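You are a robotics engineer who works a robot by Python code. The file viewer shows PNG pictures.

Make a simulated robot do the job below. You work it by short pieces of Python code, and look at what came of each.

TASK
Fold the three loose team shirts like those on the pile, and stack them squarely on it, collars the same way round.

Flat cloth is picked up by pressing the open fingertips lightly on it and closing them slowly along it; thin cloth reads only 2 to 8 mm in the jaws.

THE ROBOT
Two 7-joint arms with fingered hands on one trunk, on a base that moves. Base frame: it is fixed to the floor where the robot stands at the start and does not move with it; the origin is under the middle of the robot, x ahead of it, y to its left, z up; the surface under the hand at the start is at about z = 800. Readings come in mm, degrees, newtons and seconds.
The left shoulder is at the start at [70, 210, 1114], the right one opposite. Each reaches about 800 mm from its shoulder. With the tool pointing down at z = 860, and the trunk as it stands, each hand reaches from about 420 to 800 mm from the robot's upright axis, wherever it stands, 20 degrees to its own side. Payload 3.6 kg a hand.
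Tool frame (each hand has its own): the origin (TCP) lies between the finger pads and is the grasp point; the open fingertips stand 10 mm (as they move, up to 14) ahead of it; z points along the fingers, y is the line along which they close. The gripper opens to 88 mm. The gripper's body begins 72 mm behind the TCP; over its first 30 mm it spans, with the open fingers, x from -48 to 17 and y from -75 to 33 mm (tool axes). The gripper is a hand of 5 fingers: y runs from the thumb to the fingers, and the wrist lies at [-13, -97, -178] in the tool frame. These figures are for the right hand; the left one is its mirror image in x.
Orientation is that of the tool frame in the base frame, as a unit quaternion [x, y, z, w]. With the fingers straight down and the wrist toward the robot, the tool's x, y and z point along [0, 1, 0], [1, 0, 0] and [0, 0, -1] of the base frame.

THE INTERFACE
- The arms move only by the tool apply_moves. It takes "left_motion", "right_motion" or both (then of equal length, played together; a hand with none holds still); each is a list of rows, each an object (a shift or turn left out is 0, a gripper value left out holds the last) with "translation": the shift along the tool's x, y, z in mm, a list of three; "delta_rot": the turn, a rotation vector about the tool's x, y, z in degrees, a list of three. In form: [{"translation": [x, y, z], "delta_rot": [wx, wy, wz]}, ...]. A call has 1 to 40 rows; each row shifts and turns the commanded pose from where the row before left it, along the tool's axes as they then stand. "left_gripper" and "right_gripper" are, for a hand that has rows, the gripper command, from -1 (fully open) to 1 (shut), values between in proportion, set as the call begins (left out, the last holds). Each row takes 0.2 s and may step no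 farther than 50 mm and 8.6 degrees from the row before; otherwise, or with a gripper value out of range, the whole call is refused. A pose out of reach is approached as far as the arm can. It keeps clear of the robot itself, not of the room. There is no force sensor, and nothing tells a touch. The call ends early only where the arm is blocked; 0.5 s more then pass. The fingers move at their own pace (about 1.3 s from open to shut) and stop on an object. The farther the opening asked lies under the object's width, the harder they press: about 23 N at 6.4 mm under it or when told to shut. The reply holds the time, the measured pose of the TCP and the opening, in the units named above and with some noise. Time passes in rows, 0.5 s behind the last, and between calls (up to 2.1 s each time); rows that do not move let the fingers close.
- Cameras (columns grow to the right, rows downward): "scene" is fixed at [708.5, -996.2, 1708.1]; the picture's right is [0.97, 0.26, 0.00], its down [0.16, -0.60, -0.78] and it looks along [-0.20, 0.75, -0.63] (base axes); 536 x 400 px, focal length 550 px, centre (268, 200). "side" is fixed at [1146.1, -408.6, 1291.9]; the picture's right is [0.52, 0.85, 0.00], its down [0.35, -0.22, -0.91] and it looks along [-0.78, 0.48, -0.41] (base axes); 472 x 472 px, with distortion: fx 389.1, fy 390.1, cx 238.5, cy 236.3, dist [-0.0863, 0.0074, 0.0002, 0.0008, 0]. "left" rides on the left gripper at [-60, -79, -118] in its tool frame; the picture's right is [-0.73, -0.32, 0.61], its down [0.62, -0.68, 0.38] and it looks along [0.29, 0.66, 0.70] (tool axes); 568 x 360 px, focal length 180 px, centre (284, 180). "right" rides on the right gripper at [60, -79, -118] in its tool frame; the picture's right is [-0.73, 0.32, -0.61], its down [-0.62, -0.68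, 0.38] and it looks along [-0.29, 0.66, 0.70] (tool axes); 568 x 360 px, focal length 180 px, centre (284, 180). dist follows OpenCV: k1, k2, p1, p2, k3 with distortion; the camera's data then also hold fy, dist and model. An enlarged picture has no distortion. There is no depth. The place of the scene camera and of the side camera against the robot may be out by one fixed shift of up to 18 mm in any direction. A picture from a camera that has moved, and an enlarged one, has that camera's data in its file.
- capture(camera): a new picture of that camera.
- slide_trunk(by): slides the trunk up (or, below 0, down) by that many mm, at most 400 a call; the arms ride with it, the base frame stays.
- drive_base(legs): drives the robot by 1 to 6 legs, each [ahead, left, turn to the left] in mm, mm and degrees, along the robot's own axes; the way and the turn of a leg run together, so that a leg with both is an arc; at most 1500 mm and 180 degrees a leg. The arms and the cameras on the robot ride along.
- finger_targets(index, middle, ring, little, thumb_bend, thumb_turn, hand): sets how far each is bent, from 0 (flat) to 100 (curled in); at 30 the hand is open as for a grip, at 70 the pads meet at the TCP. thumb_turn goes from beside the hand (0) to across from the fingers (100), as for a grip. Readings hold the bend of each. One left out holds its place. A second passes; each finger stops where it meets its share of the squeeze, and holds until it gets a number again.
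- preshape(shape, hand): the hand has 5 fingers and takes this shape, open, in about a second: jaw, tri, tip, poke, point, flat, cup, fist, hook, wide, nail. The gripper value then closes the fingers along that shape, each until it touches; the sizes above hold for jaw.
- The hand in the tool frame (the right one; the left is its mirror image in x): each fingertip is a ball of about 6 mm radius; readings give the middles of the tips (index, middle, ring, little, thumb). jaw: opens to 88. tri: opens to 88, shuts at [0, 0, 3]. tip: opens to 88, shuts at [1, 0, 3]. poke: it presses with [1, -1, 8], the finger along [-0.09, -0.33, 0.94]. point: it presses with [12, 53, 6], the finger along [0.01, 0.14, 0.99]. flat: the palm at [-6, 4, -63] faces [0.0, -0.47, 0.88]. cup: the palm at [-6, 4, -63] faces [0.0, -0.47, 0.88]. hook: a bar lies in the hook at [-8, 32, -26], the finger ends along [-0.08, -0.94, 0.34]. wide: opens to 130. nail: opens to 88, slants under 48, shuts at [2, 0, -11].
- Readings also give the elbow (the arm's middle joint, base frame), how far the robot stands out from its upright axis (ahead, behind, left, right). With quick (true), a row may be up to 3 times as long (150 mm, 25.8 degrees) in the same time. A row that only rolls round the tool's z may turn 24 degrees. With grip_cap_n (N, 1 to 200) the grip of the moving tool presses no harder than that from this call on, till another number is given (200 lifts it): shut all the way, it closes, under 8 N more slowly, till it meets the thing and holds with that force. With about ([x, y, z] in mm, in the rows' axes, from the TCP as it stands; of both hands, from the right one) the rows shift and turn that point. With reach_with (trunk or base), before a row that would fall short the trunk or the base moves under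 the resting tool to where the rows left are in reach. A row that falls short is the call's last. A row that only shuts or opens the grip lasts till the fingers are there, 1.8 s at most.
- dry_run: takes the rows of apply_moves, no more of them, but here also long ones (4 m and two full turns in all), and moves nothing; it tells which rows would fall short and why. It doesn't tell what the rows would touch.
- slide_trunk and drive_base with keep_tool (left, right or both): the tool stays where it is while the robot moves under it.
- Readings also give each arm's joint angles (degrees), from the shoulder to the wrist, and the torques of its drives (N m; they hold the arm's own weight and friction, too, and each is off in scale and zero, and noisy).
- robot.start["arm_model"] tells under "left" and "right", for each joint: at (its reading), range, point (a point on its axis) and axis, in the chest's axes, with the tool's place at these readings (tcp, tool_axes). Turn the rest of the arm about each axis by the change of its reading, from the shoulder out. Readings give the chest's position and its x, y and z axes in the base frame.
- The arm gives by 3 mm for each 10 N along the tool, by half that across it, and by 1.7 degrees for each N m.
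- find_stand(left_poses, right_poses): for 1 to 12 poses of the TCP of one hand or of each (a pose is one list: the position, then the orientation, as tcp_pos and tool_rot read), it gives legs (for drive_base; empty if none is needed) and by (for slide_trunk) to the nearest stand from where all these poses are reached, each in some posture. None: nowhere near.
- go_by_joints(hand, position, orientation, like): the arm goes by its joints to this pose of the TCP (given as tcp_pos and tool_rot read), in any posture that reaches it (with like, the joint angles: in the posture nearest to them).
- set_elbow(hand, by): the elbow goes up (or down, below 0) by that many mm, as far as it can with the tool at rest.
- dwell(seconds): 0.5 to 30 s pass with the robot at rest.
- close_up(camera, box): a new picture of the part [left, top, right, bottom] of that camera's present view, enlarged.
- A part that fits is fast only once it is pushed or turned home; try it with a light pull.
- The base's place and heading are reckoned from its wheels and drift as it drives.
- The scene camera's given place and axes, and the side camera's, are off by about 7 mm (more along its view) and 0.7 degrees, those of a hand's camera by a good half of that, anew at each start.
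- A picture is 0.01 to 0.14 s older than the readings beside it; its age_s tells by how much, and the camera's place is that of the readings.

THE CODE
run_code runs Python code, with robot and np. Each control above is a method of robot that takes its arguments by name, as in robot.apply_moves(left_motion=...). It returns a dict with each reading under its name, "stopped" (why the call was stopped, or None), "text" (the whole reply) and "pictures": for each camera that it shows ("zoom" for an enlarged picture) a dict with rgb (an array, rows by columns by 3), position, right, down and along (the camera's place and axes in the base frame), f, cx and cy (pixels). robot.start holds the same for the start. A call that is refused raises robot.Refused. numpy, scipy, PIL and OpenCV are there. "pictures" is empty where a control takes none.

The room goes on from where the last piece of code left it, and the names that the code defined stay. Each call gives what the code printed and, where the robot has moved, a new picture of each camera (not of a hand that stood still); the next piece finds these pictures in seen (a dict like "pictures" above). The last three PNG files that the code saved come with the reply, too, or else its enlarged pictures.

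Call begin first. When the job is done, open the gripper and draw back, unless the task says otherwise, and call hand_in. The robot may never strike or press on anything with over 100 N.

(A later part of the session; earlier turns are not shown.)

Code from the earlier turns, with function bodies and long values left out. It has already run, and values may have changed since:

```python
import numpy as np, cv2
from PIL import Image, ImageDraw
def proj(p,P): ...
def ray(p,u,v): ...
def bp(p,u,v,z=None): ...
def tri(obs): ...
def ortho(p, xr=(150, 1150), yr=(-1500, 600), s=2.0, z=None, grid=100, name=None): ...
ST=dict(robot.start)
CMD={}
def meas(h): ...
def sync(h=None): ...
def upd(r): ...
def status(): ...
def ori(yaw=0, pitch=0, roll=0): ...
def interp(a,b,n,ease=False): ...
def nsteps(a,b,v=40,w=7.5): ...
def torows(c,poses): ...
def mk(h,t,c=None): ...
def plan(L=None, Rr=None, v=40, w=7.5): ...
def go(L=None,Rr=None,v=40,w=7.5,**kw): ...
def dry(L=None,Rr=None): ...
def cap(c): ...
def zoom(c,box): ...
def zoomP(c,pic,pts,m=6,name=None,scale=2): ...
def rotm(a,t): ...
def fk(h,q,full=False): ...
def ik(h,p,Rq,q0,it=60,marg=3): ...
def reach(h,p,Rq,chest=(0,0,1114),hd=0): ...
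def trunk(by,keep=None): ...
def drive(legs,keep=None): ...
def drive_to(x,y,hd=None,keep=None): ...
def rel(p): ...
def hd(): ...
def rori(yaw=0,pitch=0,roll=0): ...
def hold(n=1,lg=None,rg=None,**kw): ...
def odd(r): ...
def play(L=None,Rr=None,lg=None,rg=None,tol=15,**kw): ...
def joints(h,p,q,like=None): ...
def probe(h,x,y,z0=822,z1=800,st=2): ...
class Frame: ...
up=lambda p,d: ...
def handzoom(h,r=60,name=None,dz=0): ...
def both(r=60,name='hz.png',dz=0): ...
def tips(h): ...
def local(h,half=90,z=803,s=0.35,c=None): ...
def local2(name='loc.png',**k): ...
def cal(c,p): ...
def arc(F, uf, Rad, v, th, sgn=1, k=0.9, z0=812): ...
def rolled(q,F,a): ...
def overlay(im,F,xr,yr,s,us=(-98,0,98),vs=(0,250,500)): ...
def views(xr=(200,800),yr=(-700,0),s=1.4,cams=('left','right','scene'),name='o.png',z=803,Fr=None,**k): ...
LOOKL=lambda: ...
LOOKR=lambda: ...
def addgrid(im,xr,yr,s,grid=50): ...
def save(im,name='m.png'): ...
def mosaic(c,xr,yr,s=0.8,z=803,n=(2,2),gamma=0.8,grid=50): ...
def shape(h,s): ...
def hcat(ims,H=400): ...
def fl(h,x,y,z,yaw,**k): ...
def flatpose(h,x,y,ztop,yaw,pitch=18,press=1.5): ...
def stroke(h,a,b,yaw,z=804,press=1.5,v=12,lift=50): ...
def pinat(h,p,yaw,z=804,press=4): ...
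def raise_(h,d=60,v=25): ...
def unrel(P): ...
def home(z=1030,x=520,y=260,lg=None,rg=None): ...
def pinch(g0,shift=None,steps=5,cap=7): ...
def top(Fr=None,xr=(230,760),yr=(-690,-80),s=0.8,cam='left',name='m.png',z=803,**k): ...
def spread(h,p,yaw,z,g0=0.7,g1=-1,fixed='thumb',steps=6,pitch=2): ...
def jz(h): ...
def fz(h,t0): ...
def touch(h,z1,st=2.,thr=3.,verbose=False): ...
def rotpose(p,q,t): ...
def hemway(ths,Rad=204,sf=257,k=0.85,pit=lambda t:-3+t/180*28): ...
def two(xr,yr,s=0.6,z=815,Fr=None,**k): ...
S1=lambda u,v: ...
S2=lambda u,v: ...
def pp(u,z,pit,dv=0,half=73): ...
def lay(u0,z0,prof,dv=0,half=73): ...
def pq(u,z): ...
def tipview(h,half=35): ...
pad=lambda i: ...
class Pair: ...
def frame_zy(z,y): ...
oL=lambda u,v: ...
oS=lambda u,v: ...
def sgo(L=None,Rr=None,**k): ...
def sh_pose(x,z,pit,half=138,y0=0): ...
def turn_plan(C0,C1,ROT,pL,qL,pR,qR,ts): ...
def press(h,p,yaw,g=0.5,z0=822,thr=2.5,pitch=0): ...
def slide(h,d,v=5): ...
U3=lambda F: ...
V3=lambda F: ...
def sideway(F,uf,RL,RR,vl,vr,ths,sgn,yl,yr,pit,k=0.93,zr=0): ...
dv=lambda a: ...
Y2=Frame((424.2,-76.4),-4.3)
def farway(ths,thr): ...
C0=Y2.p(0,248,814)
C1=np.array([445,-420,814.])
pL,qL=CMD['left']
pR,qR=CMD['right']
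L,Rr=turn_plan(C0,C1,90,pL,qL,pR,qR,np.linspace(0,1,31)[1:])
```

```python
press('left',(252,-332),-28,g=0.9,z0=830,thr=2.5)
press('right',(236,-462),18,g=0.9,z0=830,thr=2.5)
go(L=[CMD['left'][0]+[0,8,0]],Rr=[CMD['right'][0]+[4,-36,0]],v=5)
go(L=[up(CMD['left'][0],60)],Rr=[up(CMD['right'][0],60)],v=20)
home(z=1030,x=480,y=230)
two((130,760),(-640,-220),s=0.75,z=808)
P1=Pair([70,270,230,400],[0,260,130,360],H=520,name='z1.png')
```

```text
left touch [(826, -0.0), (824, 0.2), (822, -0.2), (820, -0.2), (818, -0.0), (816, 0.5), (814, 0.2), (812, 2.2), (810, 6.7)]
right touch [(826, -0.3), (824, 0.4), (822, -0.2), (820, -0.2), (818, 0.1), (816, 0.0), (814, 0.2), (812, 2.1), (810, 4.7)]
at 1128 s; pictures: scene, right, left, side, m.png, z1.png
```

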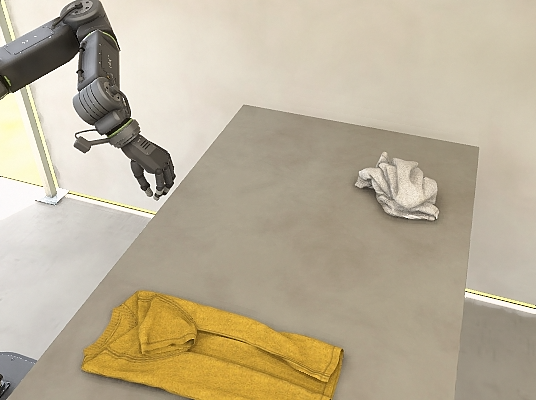

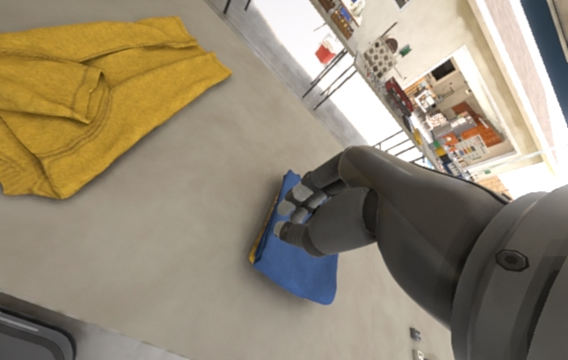

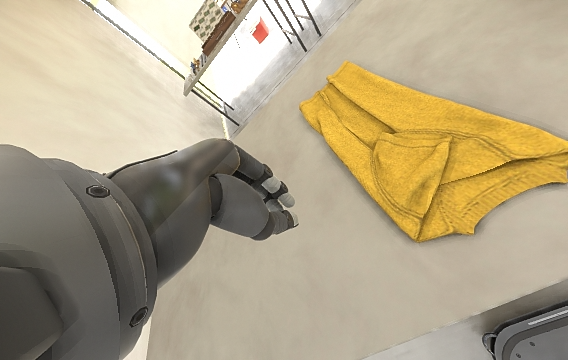

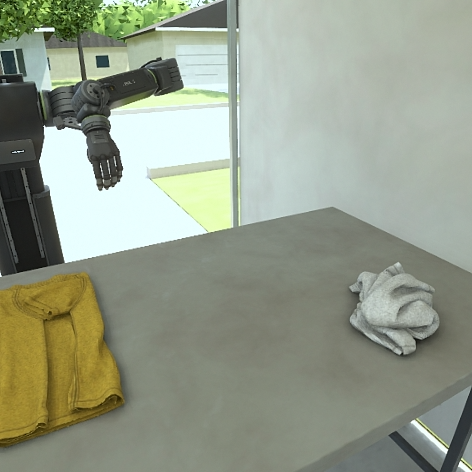

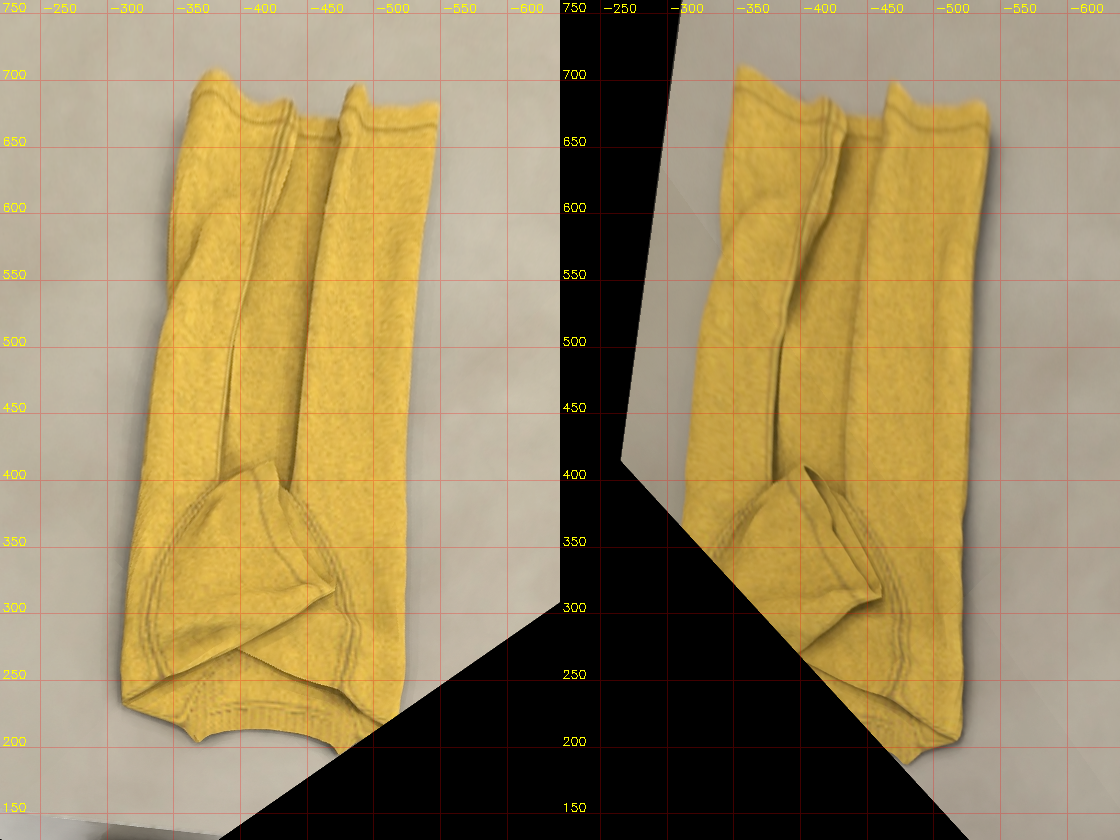

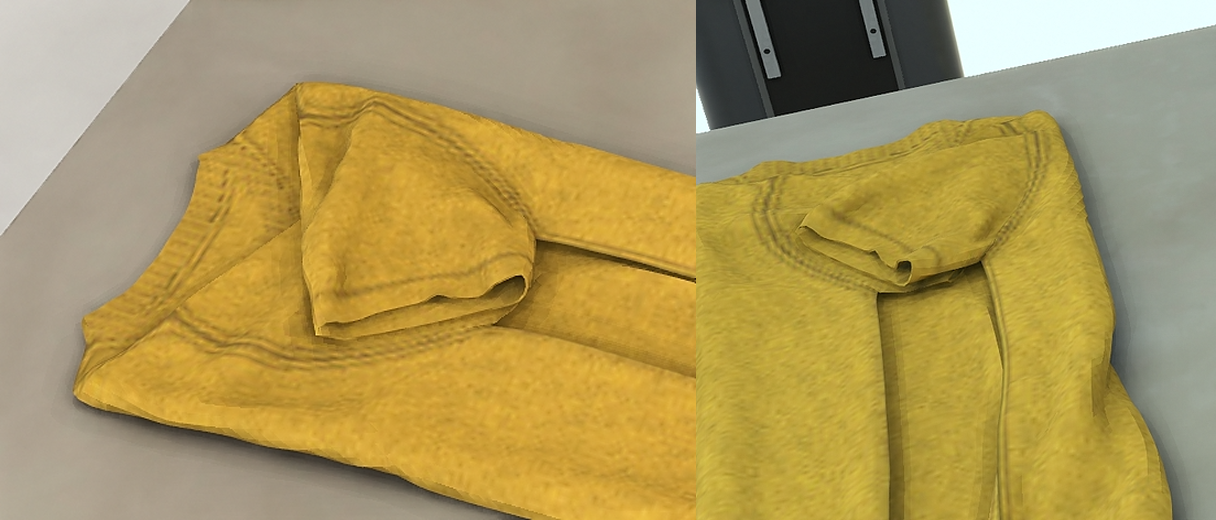

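```python
G=Frame((196,-416),-4.0)
drive_to(-52,-425); trunk(1135-ST['chest_pos'][2] if 'chest_pos' in ST else -30); status()
vl,vr=-70,72
pl=G.p(466,vl,855); pr=G.p(466,vr,855)
sgo(L=[(up(pl,60),ori(G.ang-15,-2)),pl],Rr=[(up(pr,60),ori(G.ang+15,-2)),pr],lg=0.2,rg=0.2)
local2(z=804)
```

```text
left [ 453.  -250.5 1000.3] err [0. 0. 0.] rot err 0.0 gap 4.5 J [123.4, 64.6, -120.1, 128.5, 66.3, -65.7, 69.7]
right [ 398.7 -709.8 1000.3] err [0. 0. 0.] rot err 0.0 gap 5.6 J [123.8, 65.1, -120.5, 128.6, 66.4, -65.4, 69.1]
t 1131.1 base [-50.3, -425.5, -6.5] chest [-46.1, -425.4, 1140.5]
at 1134 s; pictures: scene, right, left, side, loc.png
```

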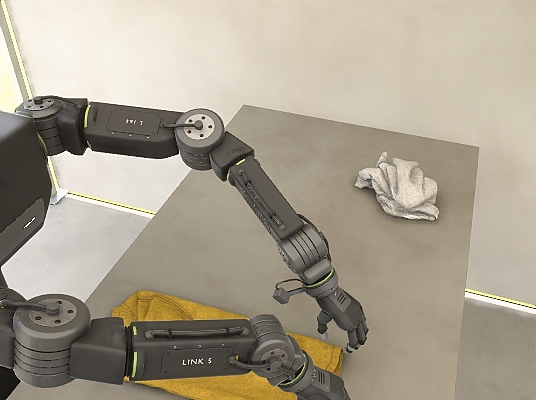

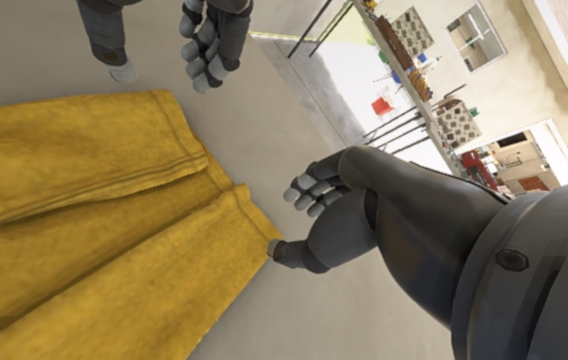

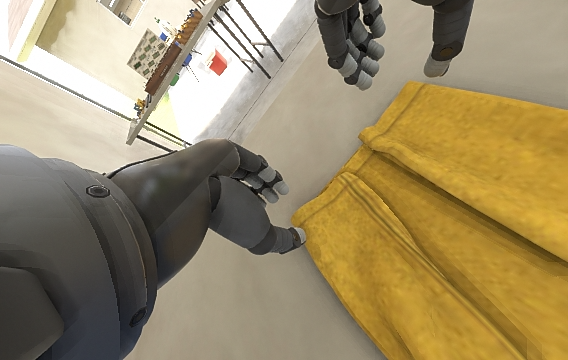

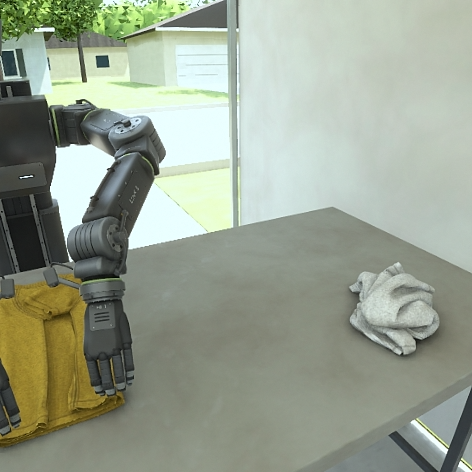

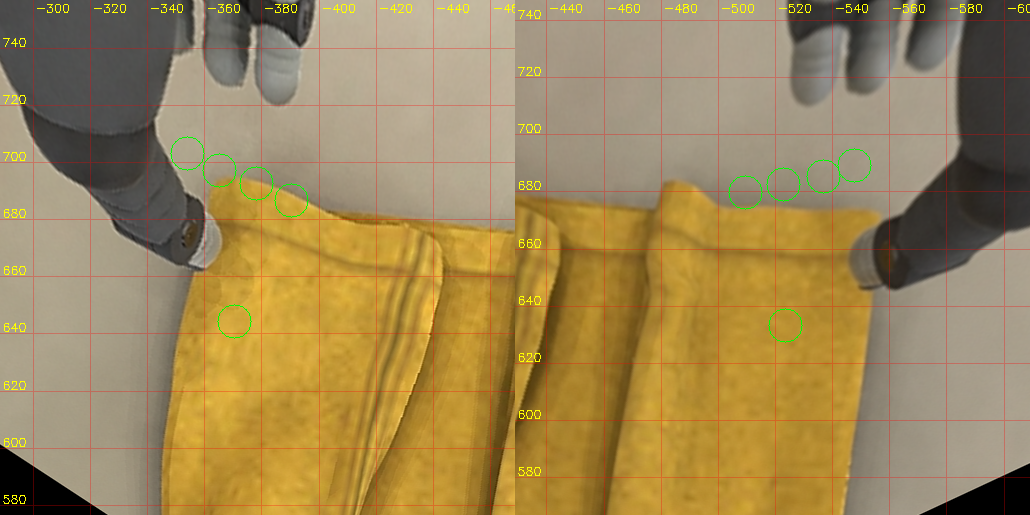

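```python
pl=CMD['left'][0]+[9,-4,0]; pr=CMD['right'][0]+[4,0,0]
pl[2]=pr[2]=835; go(L=[pl],Rr=[pr]); pl[2]=pr[2]=809.5; go(L=[pl],Rr=[pr],v=8)
pinch({'left':0.2,'right':0.2},{'left':-16*dv(G.ang-15),'right':-16*dv(G.ang+15)},steps=5,cap=10)
ul,vl=G.uv(CMD['left'][0]); ur,vr=G.uv(CMD['right'][0]); print(ul,vl,ur,vr)
go(L=[CMD['left'][0]+[-3,0,30]],Rr=[CMD['right'][0]+[-3,0,30]],v=10)
print(ST['left_finger_gap'],ST['right_finger_gap']); _=both(80)
save(zoom('side',[0,340,150,460])['rgb'],'z1.png')
```

```text
{'left': 4.4, 'right': 9.0}
459.8022891266899 -70.77865678429814 454.5354429804142 75.86207882666378
4.1 8.8
at 1144 s; pictures: scene, right, left, side, hz.png, z1.png
```

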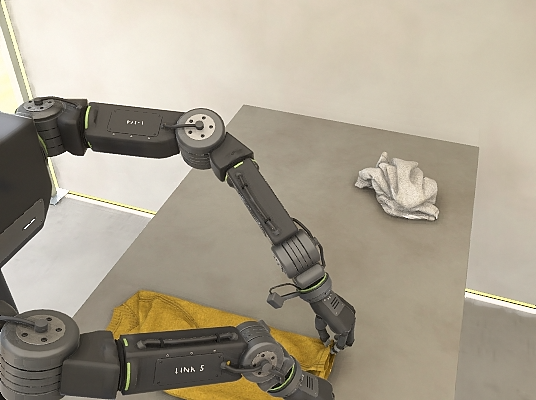

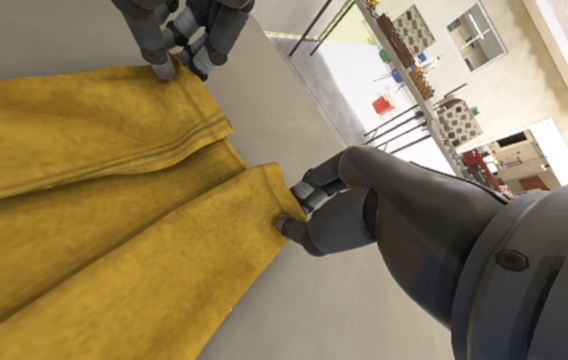

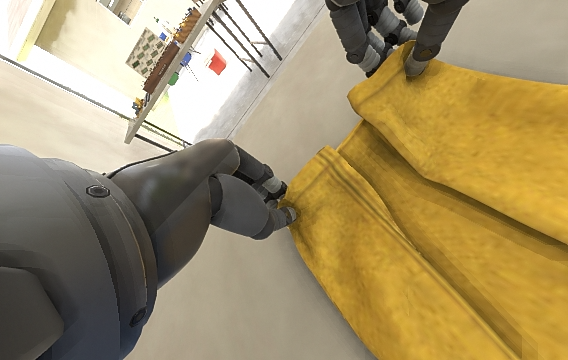

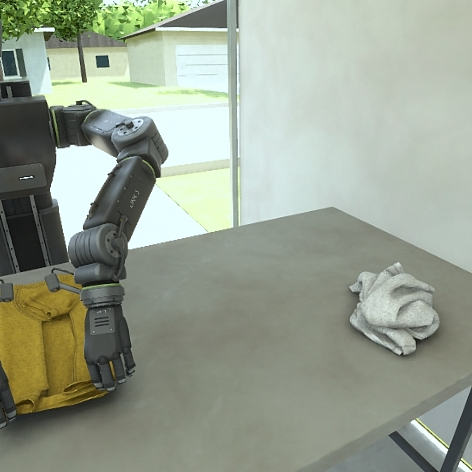

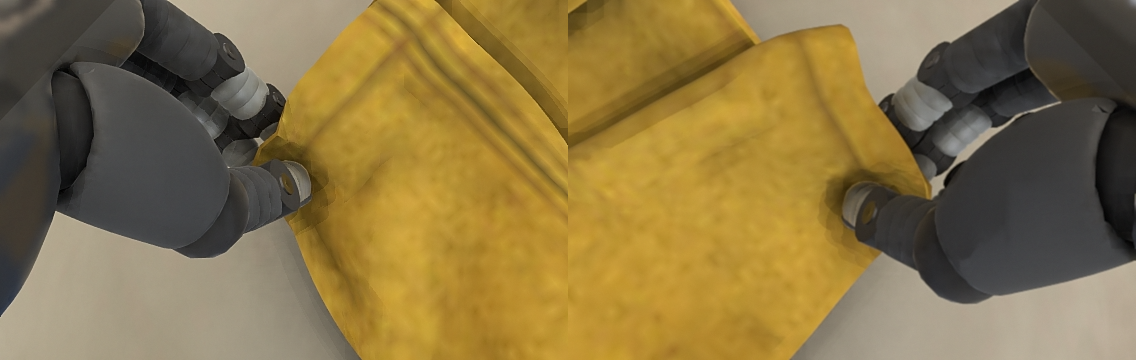

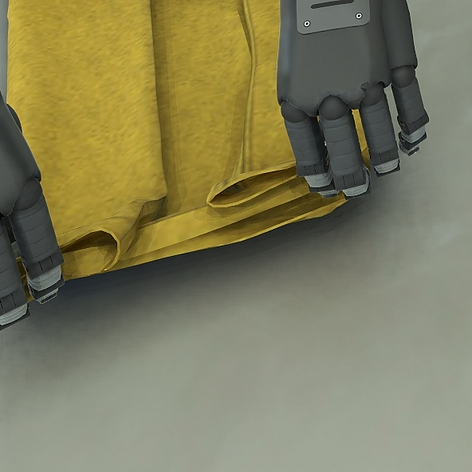

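```python
go(L=[G.p(462,vl,814)],Rr=[G.p(456,vr,820)],v=10)
hold(3,lg=0.3)
go(L=[G.p(470,vl,824),G.p(474,vl,850)],v=10,lg=0.15)
go(L=[(G.p(478,vl+2,850),ori(G.ang-12,-3))])
save(local('left',z=803),'loc.png')
save(zoom('side',[0,340,150,460])['rgb'],'z1.png')
```

```text
at 1148 s; pictures: scene, right, left, side, loc.png, z1.png
```

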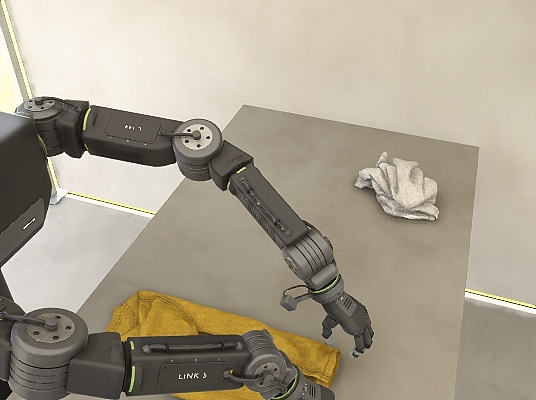

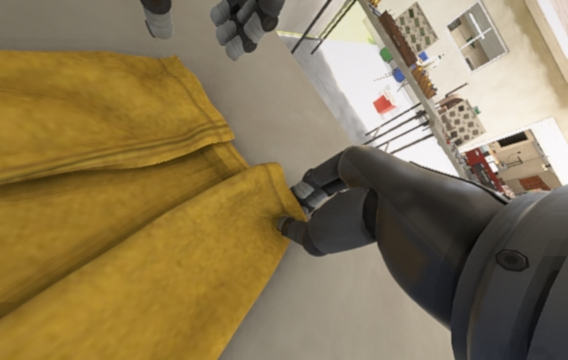

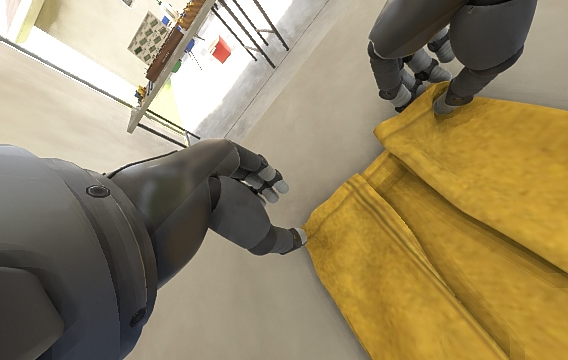

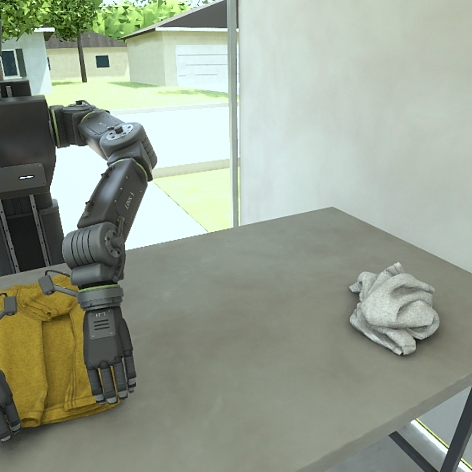

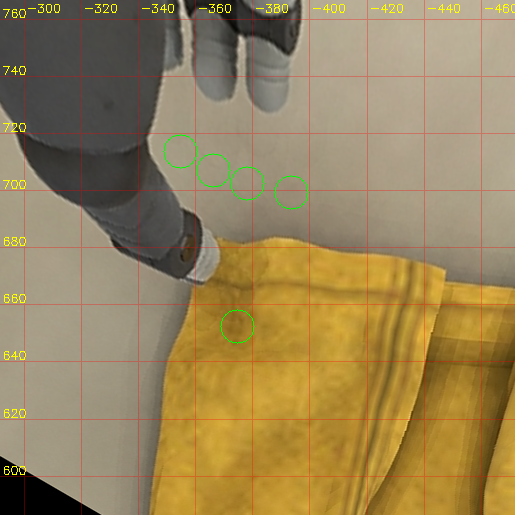

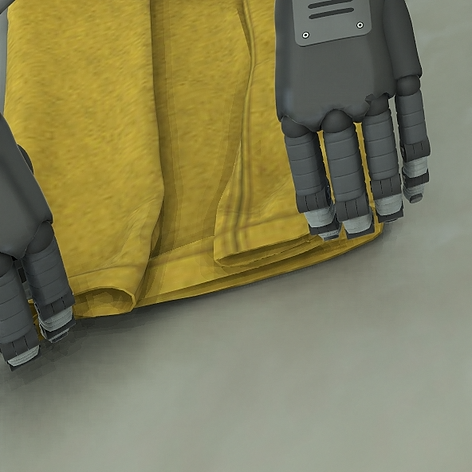

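```python
pl=CMD['left'][0]+[-11,-3,0]; pl[2]=830; go(L=[pl]); pl[2]=808; go(L=[pl],v=8)
pinch({'left':0.15},{'left':-16*dv(G.ang-12)},steps=5,cap=10)
ul,vl=G.uv(CMD['left'][0]); print(ul,vl)
go(L=[G.p(ul-3,vl,840)],Rr=[G.p(452,vr,840)],v=10)
print(ST['left_finger_gap'],ST['right_finger_gap'])
save(zoom('side',[0,340,150,460])['rgb'],'z1.png')
```

```text
{'left': 14.5}
451.5857032566335 -68.34523047541751
9.9 8.8
at 1156 s; pictures: scene, right, left, side, z1.png
```

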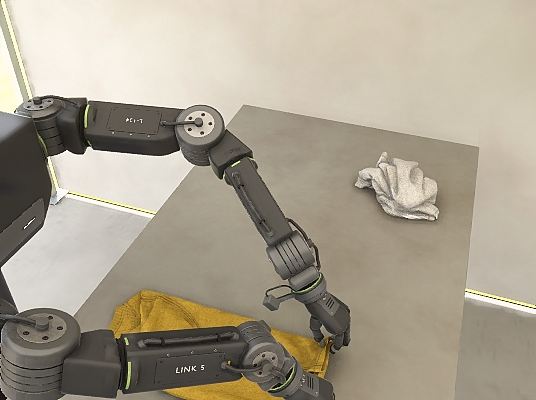

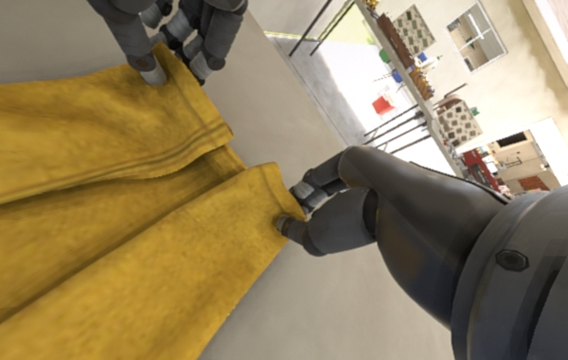

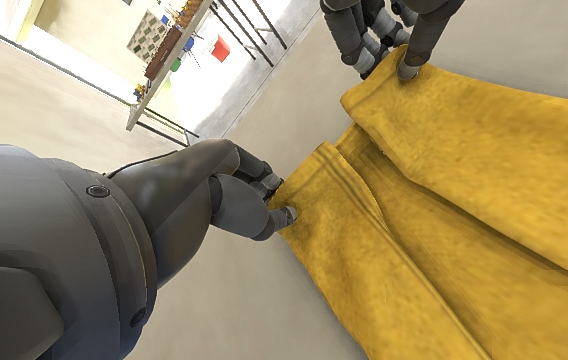

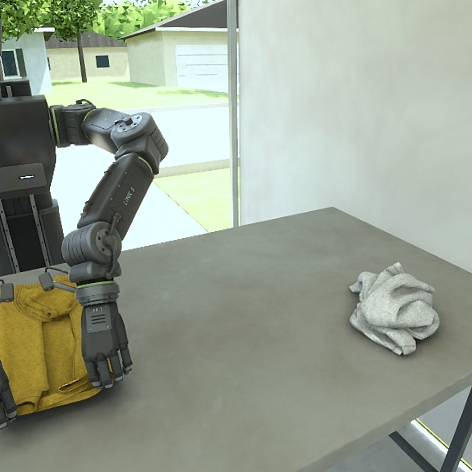

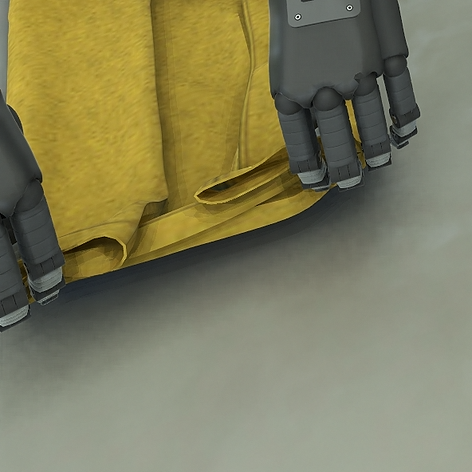

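```python
vl,vr=-73,76
sgo(*hemway([20,35,50,65,80],Rad=200,sf=253),v=25)
drive([[-230,0,0]],keep='both'); status()
L,Rr=hemway([95,110,125,140],Rad=200,sf=253); sgo(L,Rr,v=22)
print(ST['left_finger_gap'],ST['right_finger_gap'])
P1=Pair([60,230,300,400],[0,220,150,420],H=520,name='z1.png')
```

```text
left [ 492.5 -365.7  979.1] err [0. 0. 0.] rot err 0.0 gap 6.6 J [98.5, 18.5, -110.2, 51.4, 86.3, -38.3, 29.2]
right [ 483.5 -514.   979.4] err [0. 0. 0.] rot err 0.0 gap 8.6 J [92.6, 2.1, -99.0, 31.7, 86.3, -42.5, 17.6]
t 1164.5 base [-271.8, -398.4, -6.6] chest [-267.5, -399.9, 1141.3]
5.8 8.6
at 1168 s; pictures: scene, right, left, side, z1.png
```

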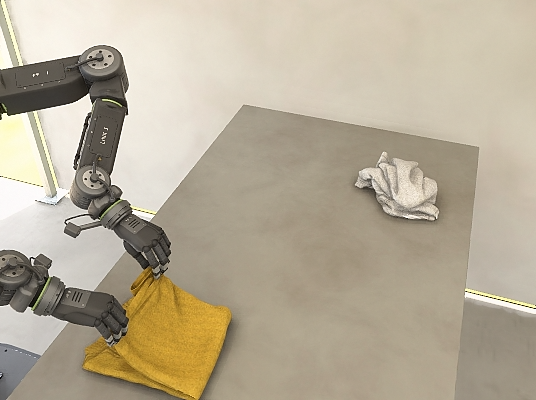

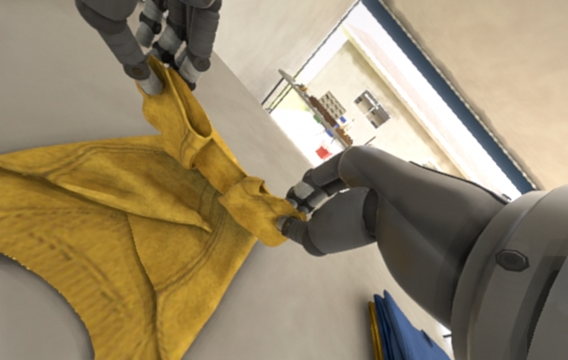

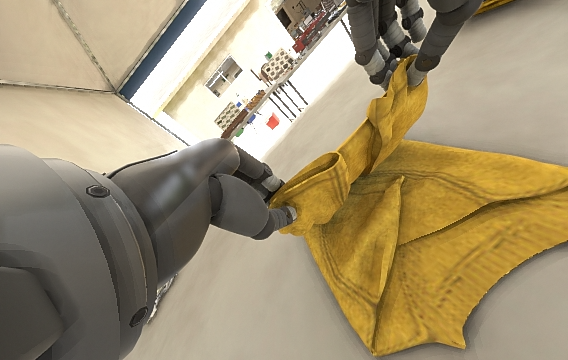

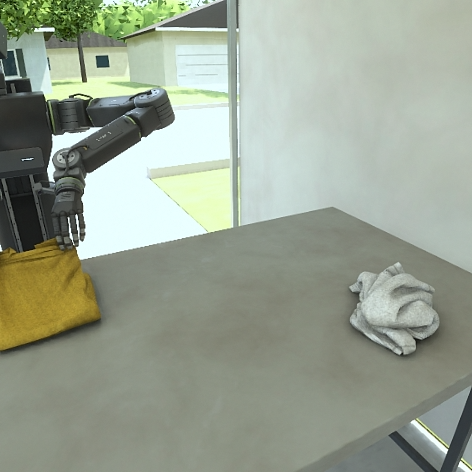

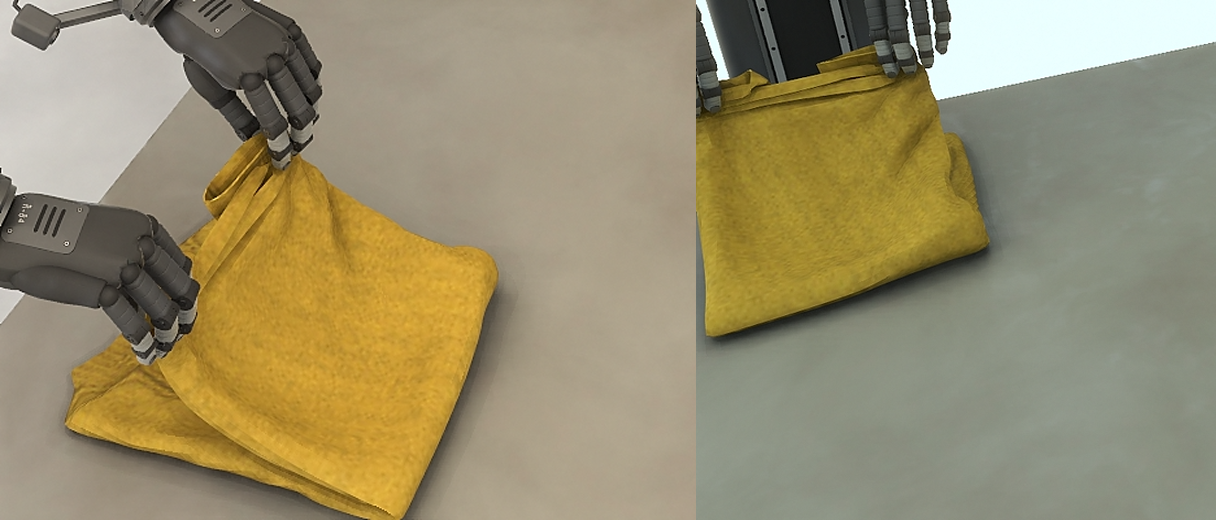

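```python
L,Rr=hemway([152,163,172],Rad=200,sf=253); sgo(L,Rr,v=18)
print(CMD['left'][0],ST['left_finger_gap'],ST['right_finger_gap'])
views((150,520),(-580,-260),s=0.6,cams=('scene','side','left','right'),z=810,Fr=G,us=(0,22,246),vs=(-98,0,98))
im=Image.open('o.png'); im.resize((im.width*3//4,im.height*3//4)).save('o.png')
```

```text
[ 255.9047622  -347.01069048  835.65942716] 5.5 8.6
at 1170 s; pictures: scene, right, left, side, o.png
```

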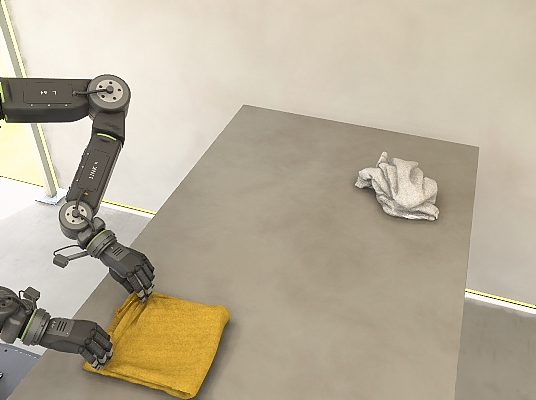

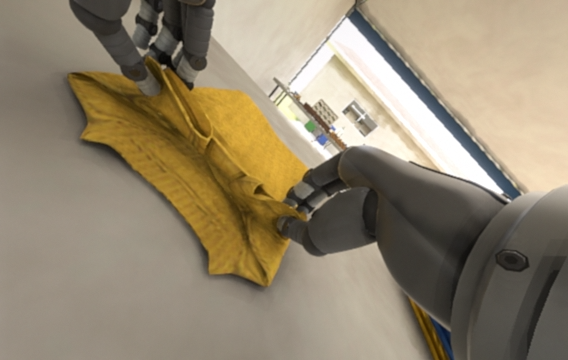

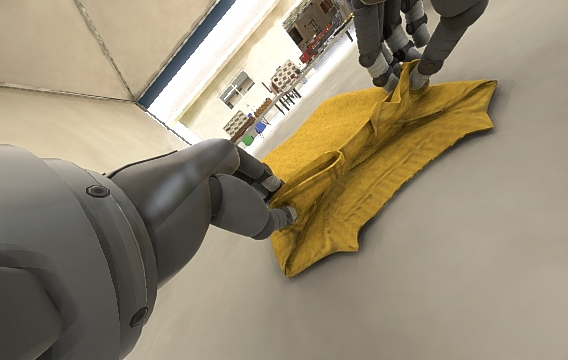

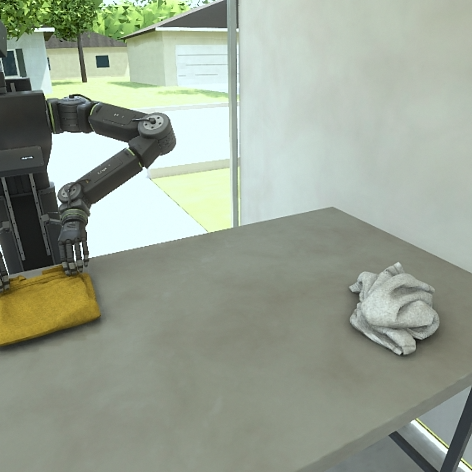

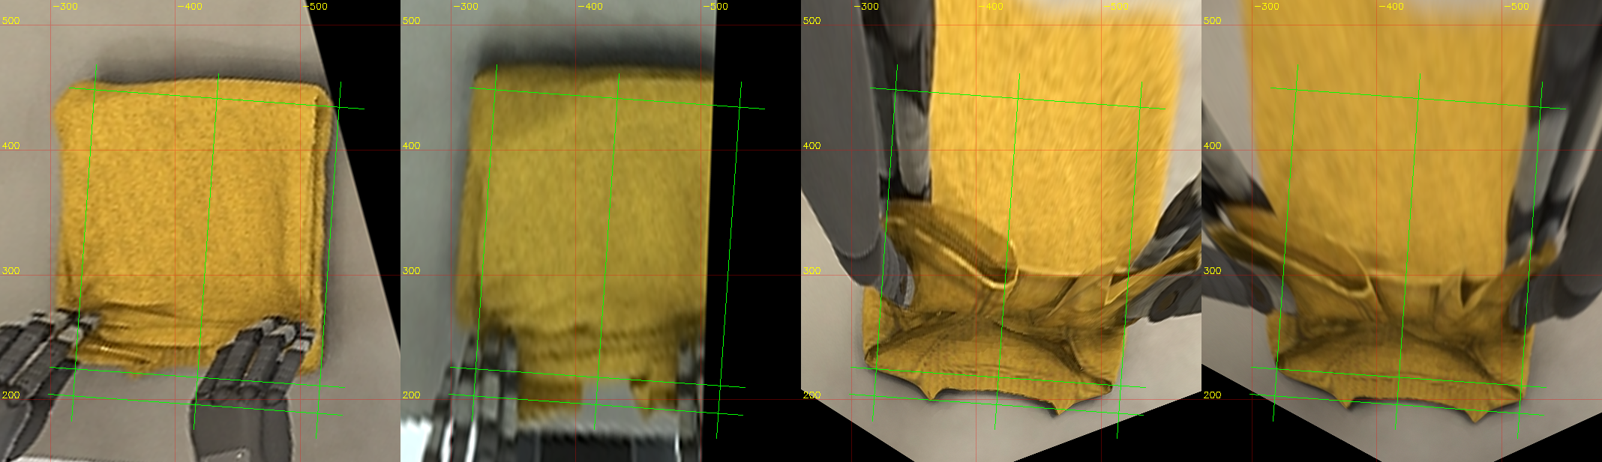

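```python
go(L=[G.p(53,vl,833)],Rr=[G.p(42,vr,832)],v=8)
hold(4,lg=0.25,rg=0.25)
go(L=[G.p(40,vl,832),G.p(-8,vl,829)],Rr=[G.p(30,vr,831),G.p(-18,vr,828)],v=12)
go(L=[up(CMD['left'][0],70)],Rr=[up(CMD['right'][0],70)])
home(z=1030,x=500,y=230)
two((130,520),(-600,-240),s=0.55,z=812,Fr=G,us=(0,22,246),vs=(-98,0,98))
P1=Pair([60,270,250,400],[0,240,130,370],H=520,name='z1.png')
```

```text
at 1179 s; pictures: scene, right, left, side, m.png, z1.png
```

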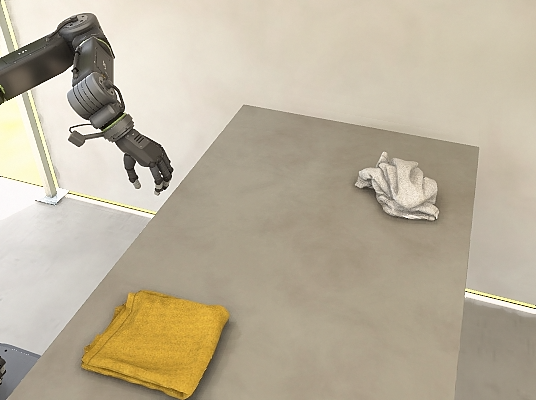

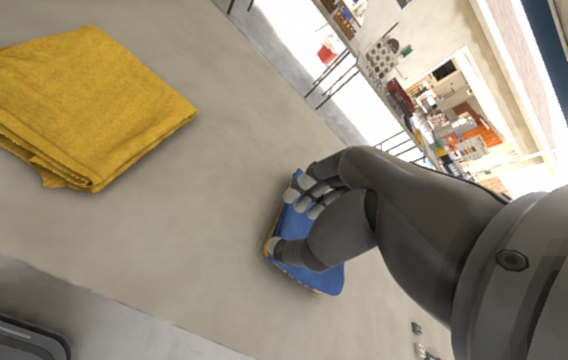

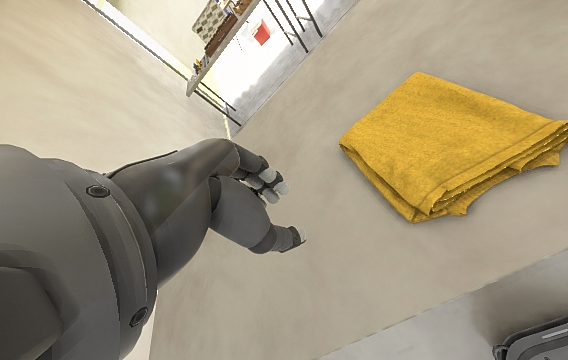

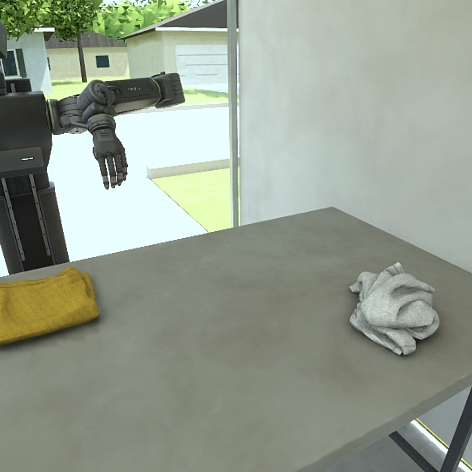

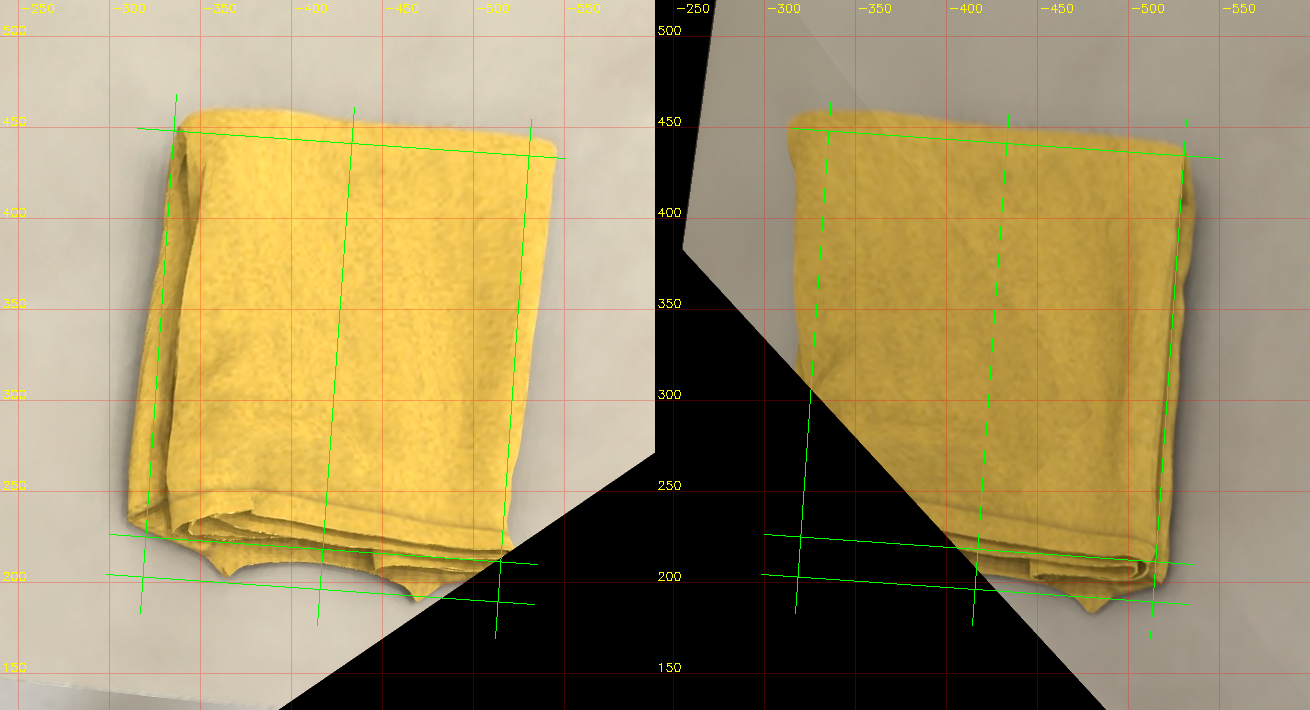

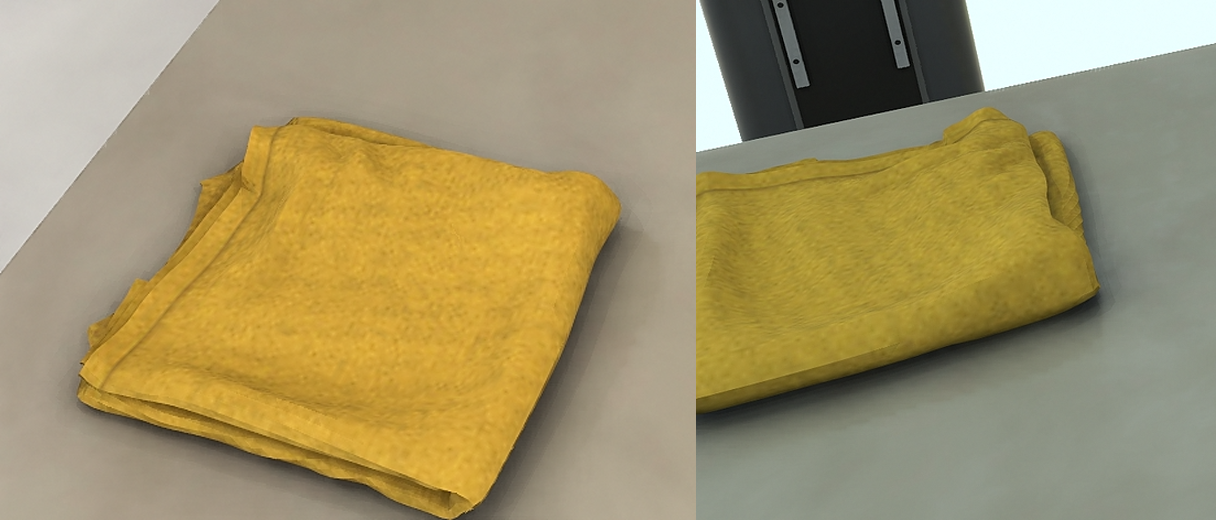

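```python
drive_to(-215,-420); trunk(1170-ST['chest_pos'][2])
vl,vr=-68,68
pl=G.p(236,vl,865); pr=G.p(236,vr,865)
sgo(L=[(up(pl,60),ori(G.ang-15,-5)),pl],Rr=[(up(pr,60),ori(G.ang+15,-5)),pr],lg=0.1,rg=0.1)
local2(z=812)
```

```text
Traceback (most recent call last):
  File "code174", line 1, in <module>
    drive_to(-215,-420); trunk(1170-ST['chest_pos'][2])
                                    ~~^^^^^^^^^^^^^
KeyError: 'chest_pos'
at 1180 s; pictures: scene, right, left, side
```

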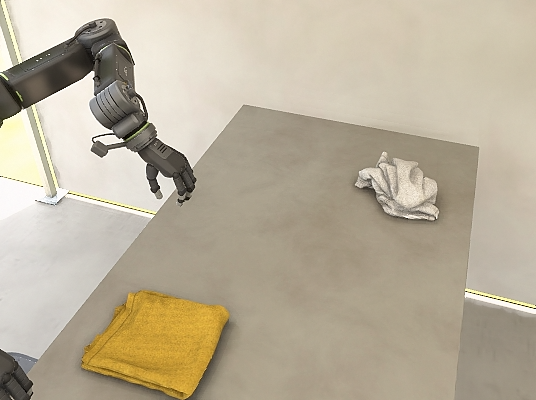

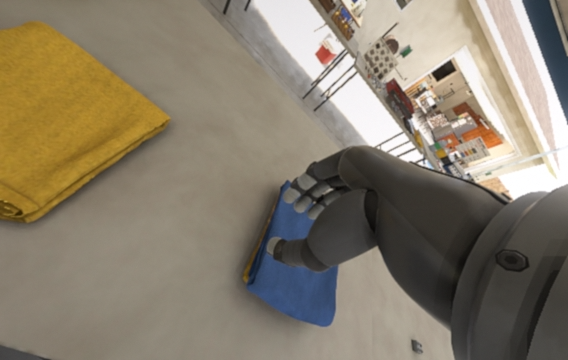

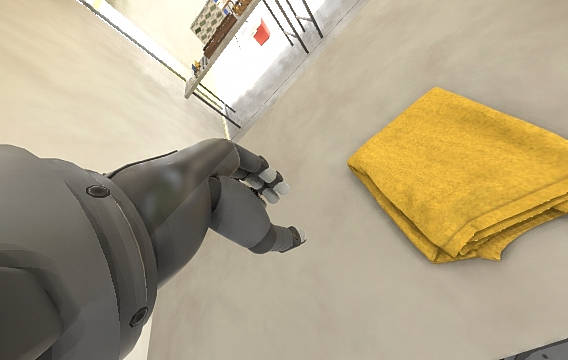

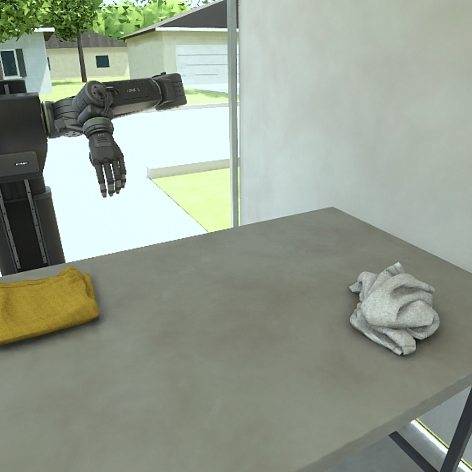

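```python
print([k for k in ST if 'chest' in k])
ck=[k for k in ST if 'chest' in k][0]; print(ST[ck])
def chestz():
    v=ST[ck]
    if isinstance(v,dict): v=v.get('position',list(v.values())[0])
    return float(np.array(v,float).ravel()[2])
print(chestz())
trunk(1170-chestz())
vl,vr=-68,68
pl=G.p(236,vl,865); pr=G.p(236,vr,865)
sgo(L=[(up(pl,60),ori(G.ang-15,-5)),pl],Rr=[(up(pr,60),ori(G.ang+15,-5)),pr],lg=0.1,rg=0.1)
local2(z=812)
```

```text
['chest position', 'chest axes']
[-215.6, -420.9, 1136.4]
1136.4
at 1185 s; pictures: scene, right, left, side, loc.png
```

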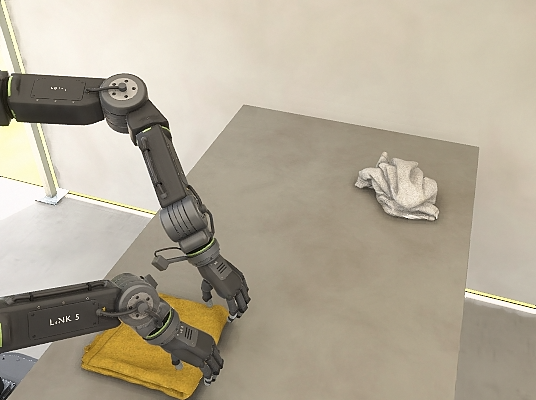

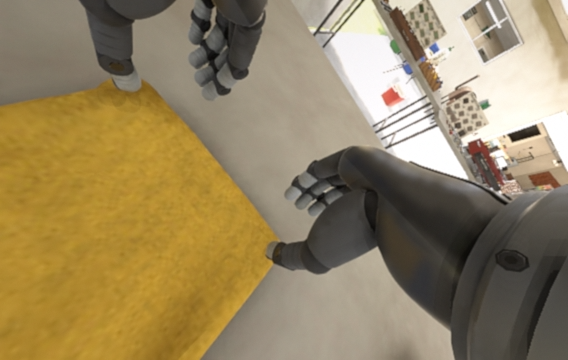

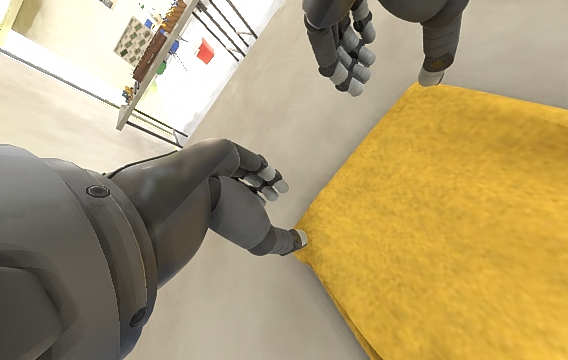

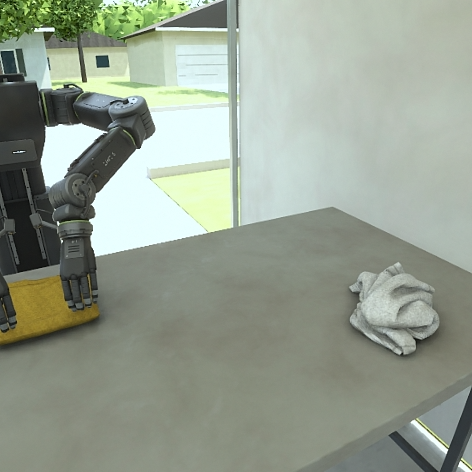

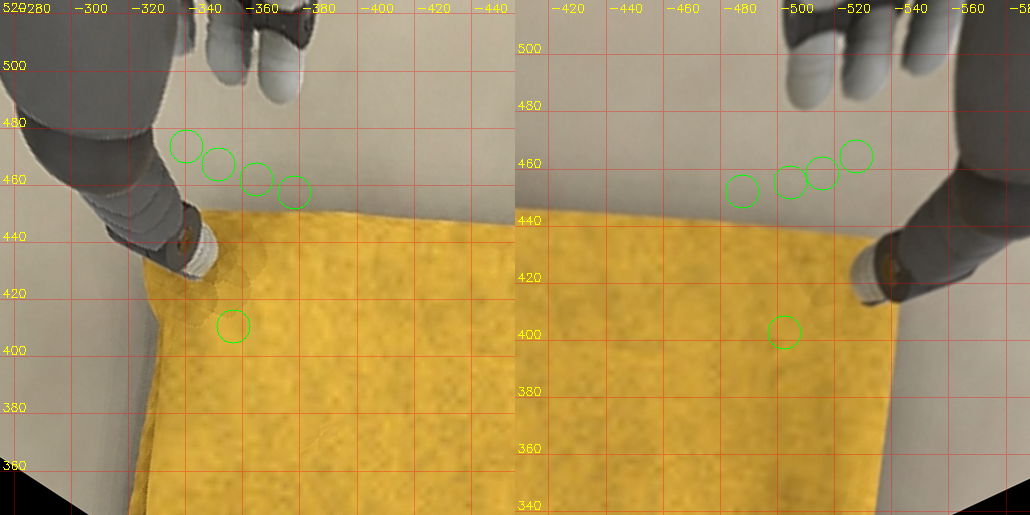

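```python
pl=CMD['left'][0]+[5,0,0]; pr=CMD['right'][0]+[1,0,0]
pl[2]=pr[2]=845; go(L=[pl],Rr=[pr]); pl[2]=pr[2]=810; go(L=[pl],Rr=[pr],v=8)
pinch({'left':0.1,'right':0.1},{'left':-15*dv(G.ang-15),'right':-15*dv(G.ang+15)},steps=5,cap=12)
ul,vl=G.uv(CMD['left'][0]); ur,vr=G.uv(CMD['right'][0]); print(ul,vl,ur,vr)
go(L=[CMD['left'][0]+[-4,0,40]],Rr=[CMD['right'][0]+[-4,0,40]],v=10)
print(ST['left_finger_gap'],ST['right_finger_gap'])
P1=Pair([60,240,280,400],[0,260,130,370],H=520,name='z1.png')
```

```text
{'left': 10.3, 'right': 9.7}
226.4989328569631 -72.23106804525845 222.5086766559238 71.81252920279367
7.4 8.8
at 1194 s; pictures: scene, right, left, side, z1.png
```

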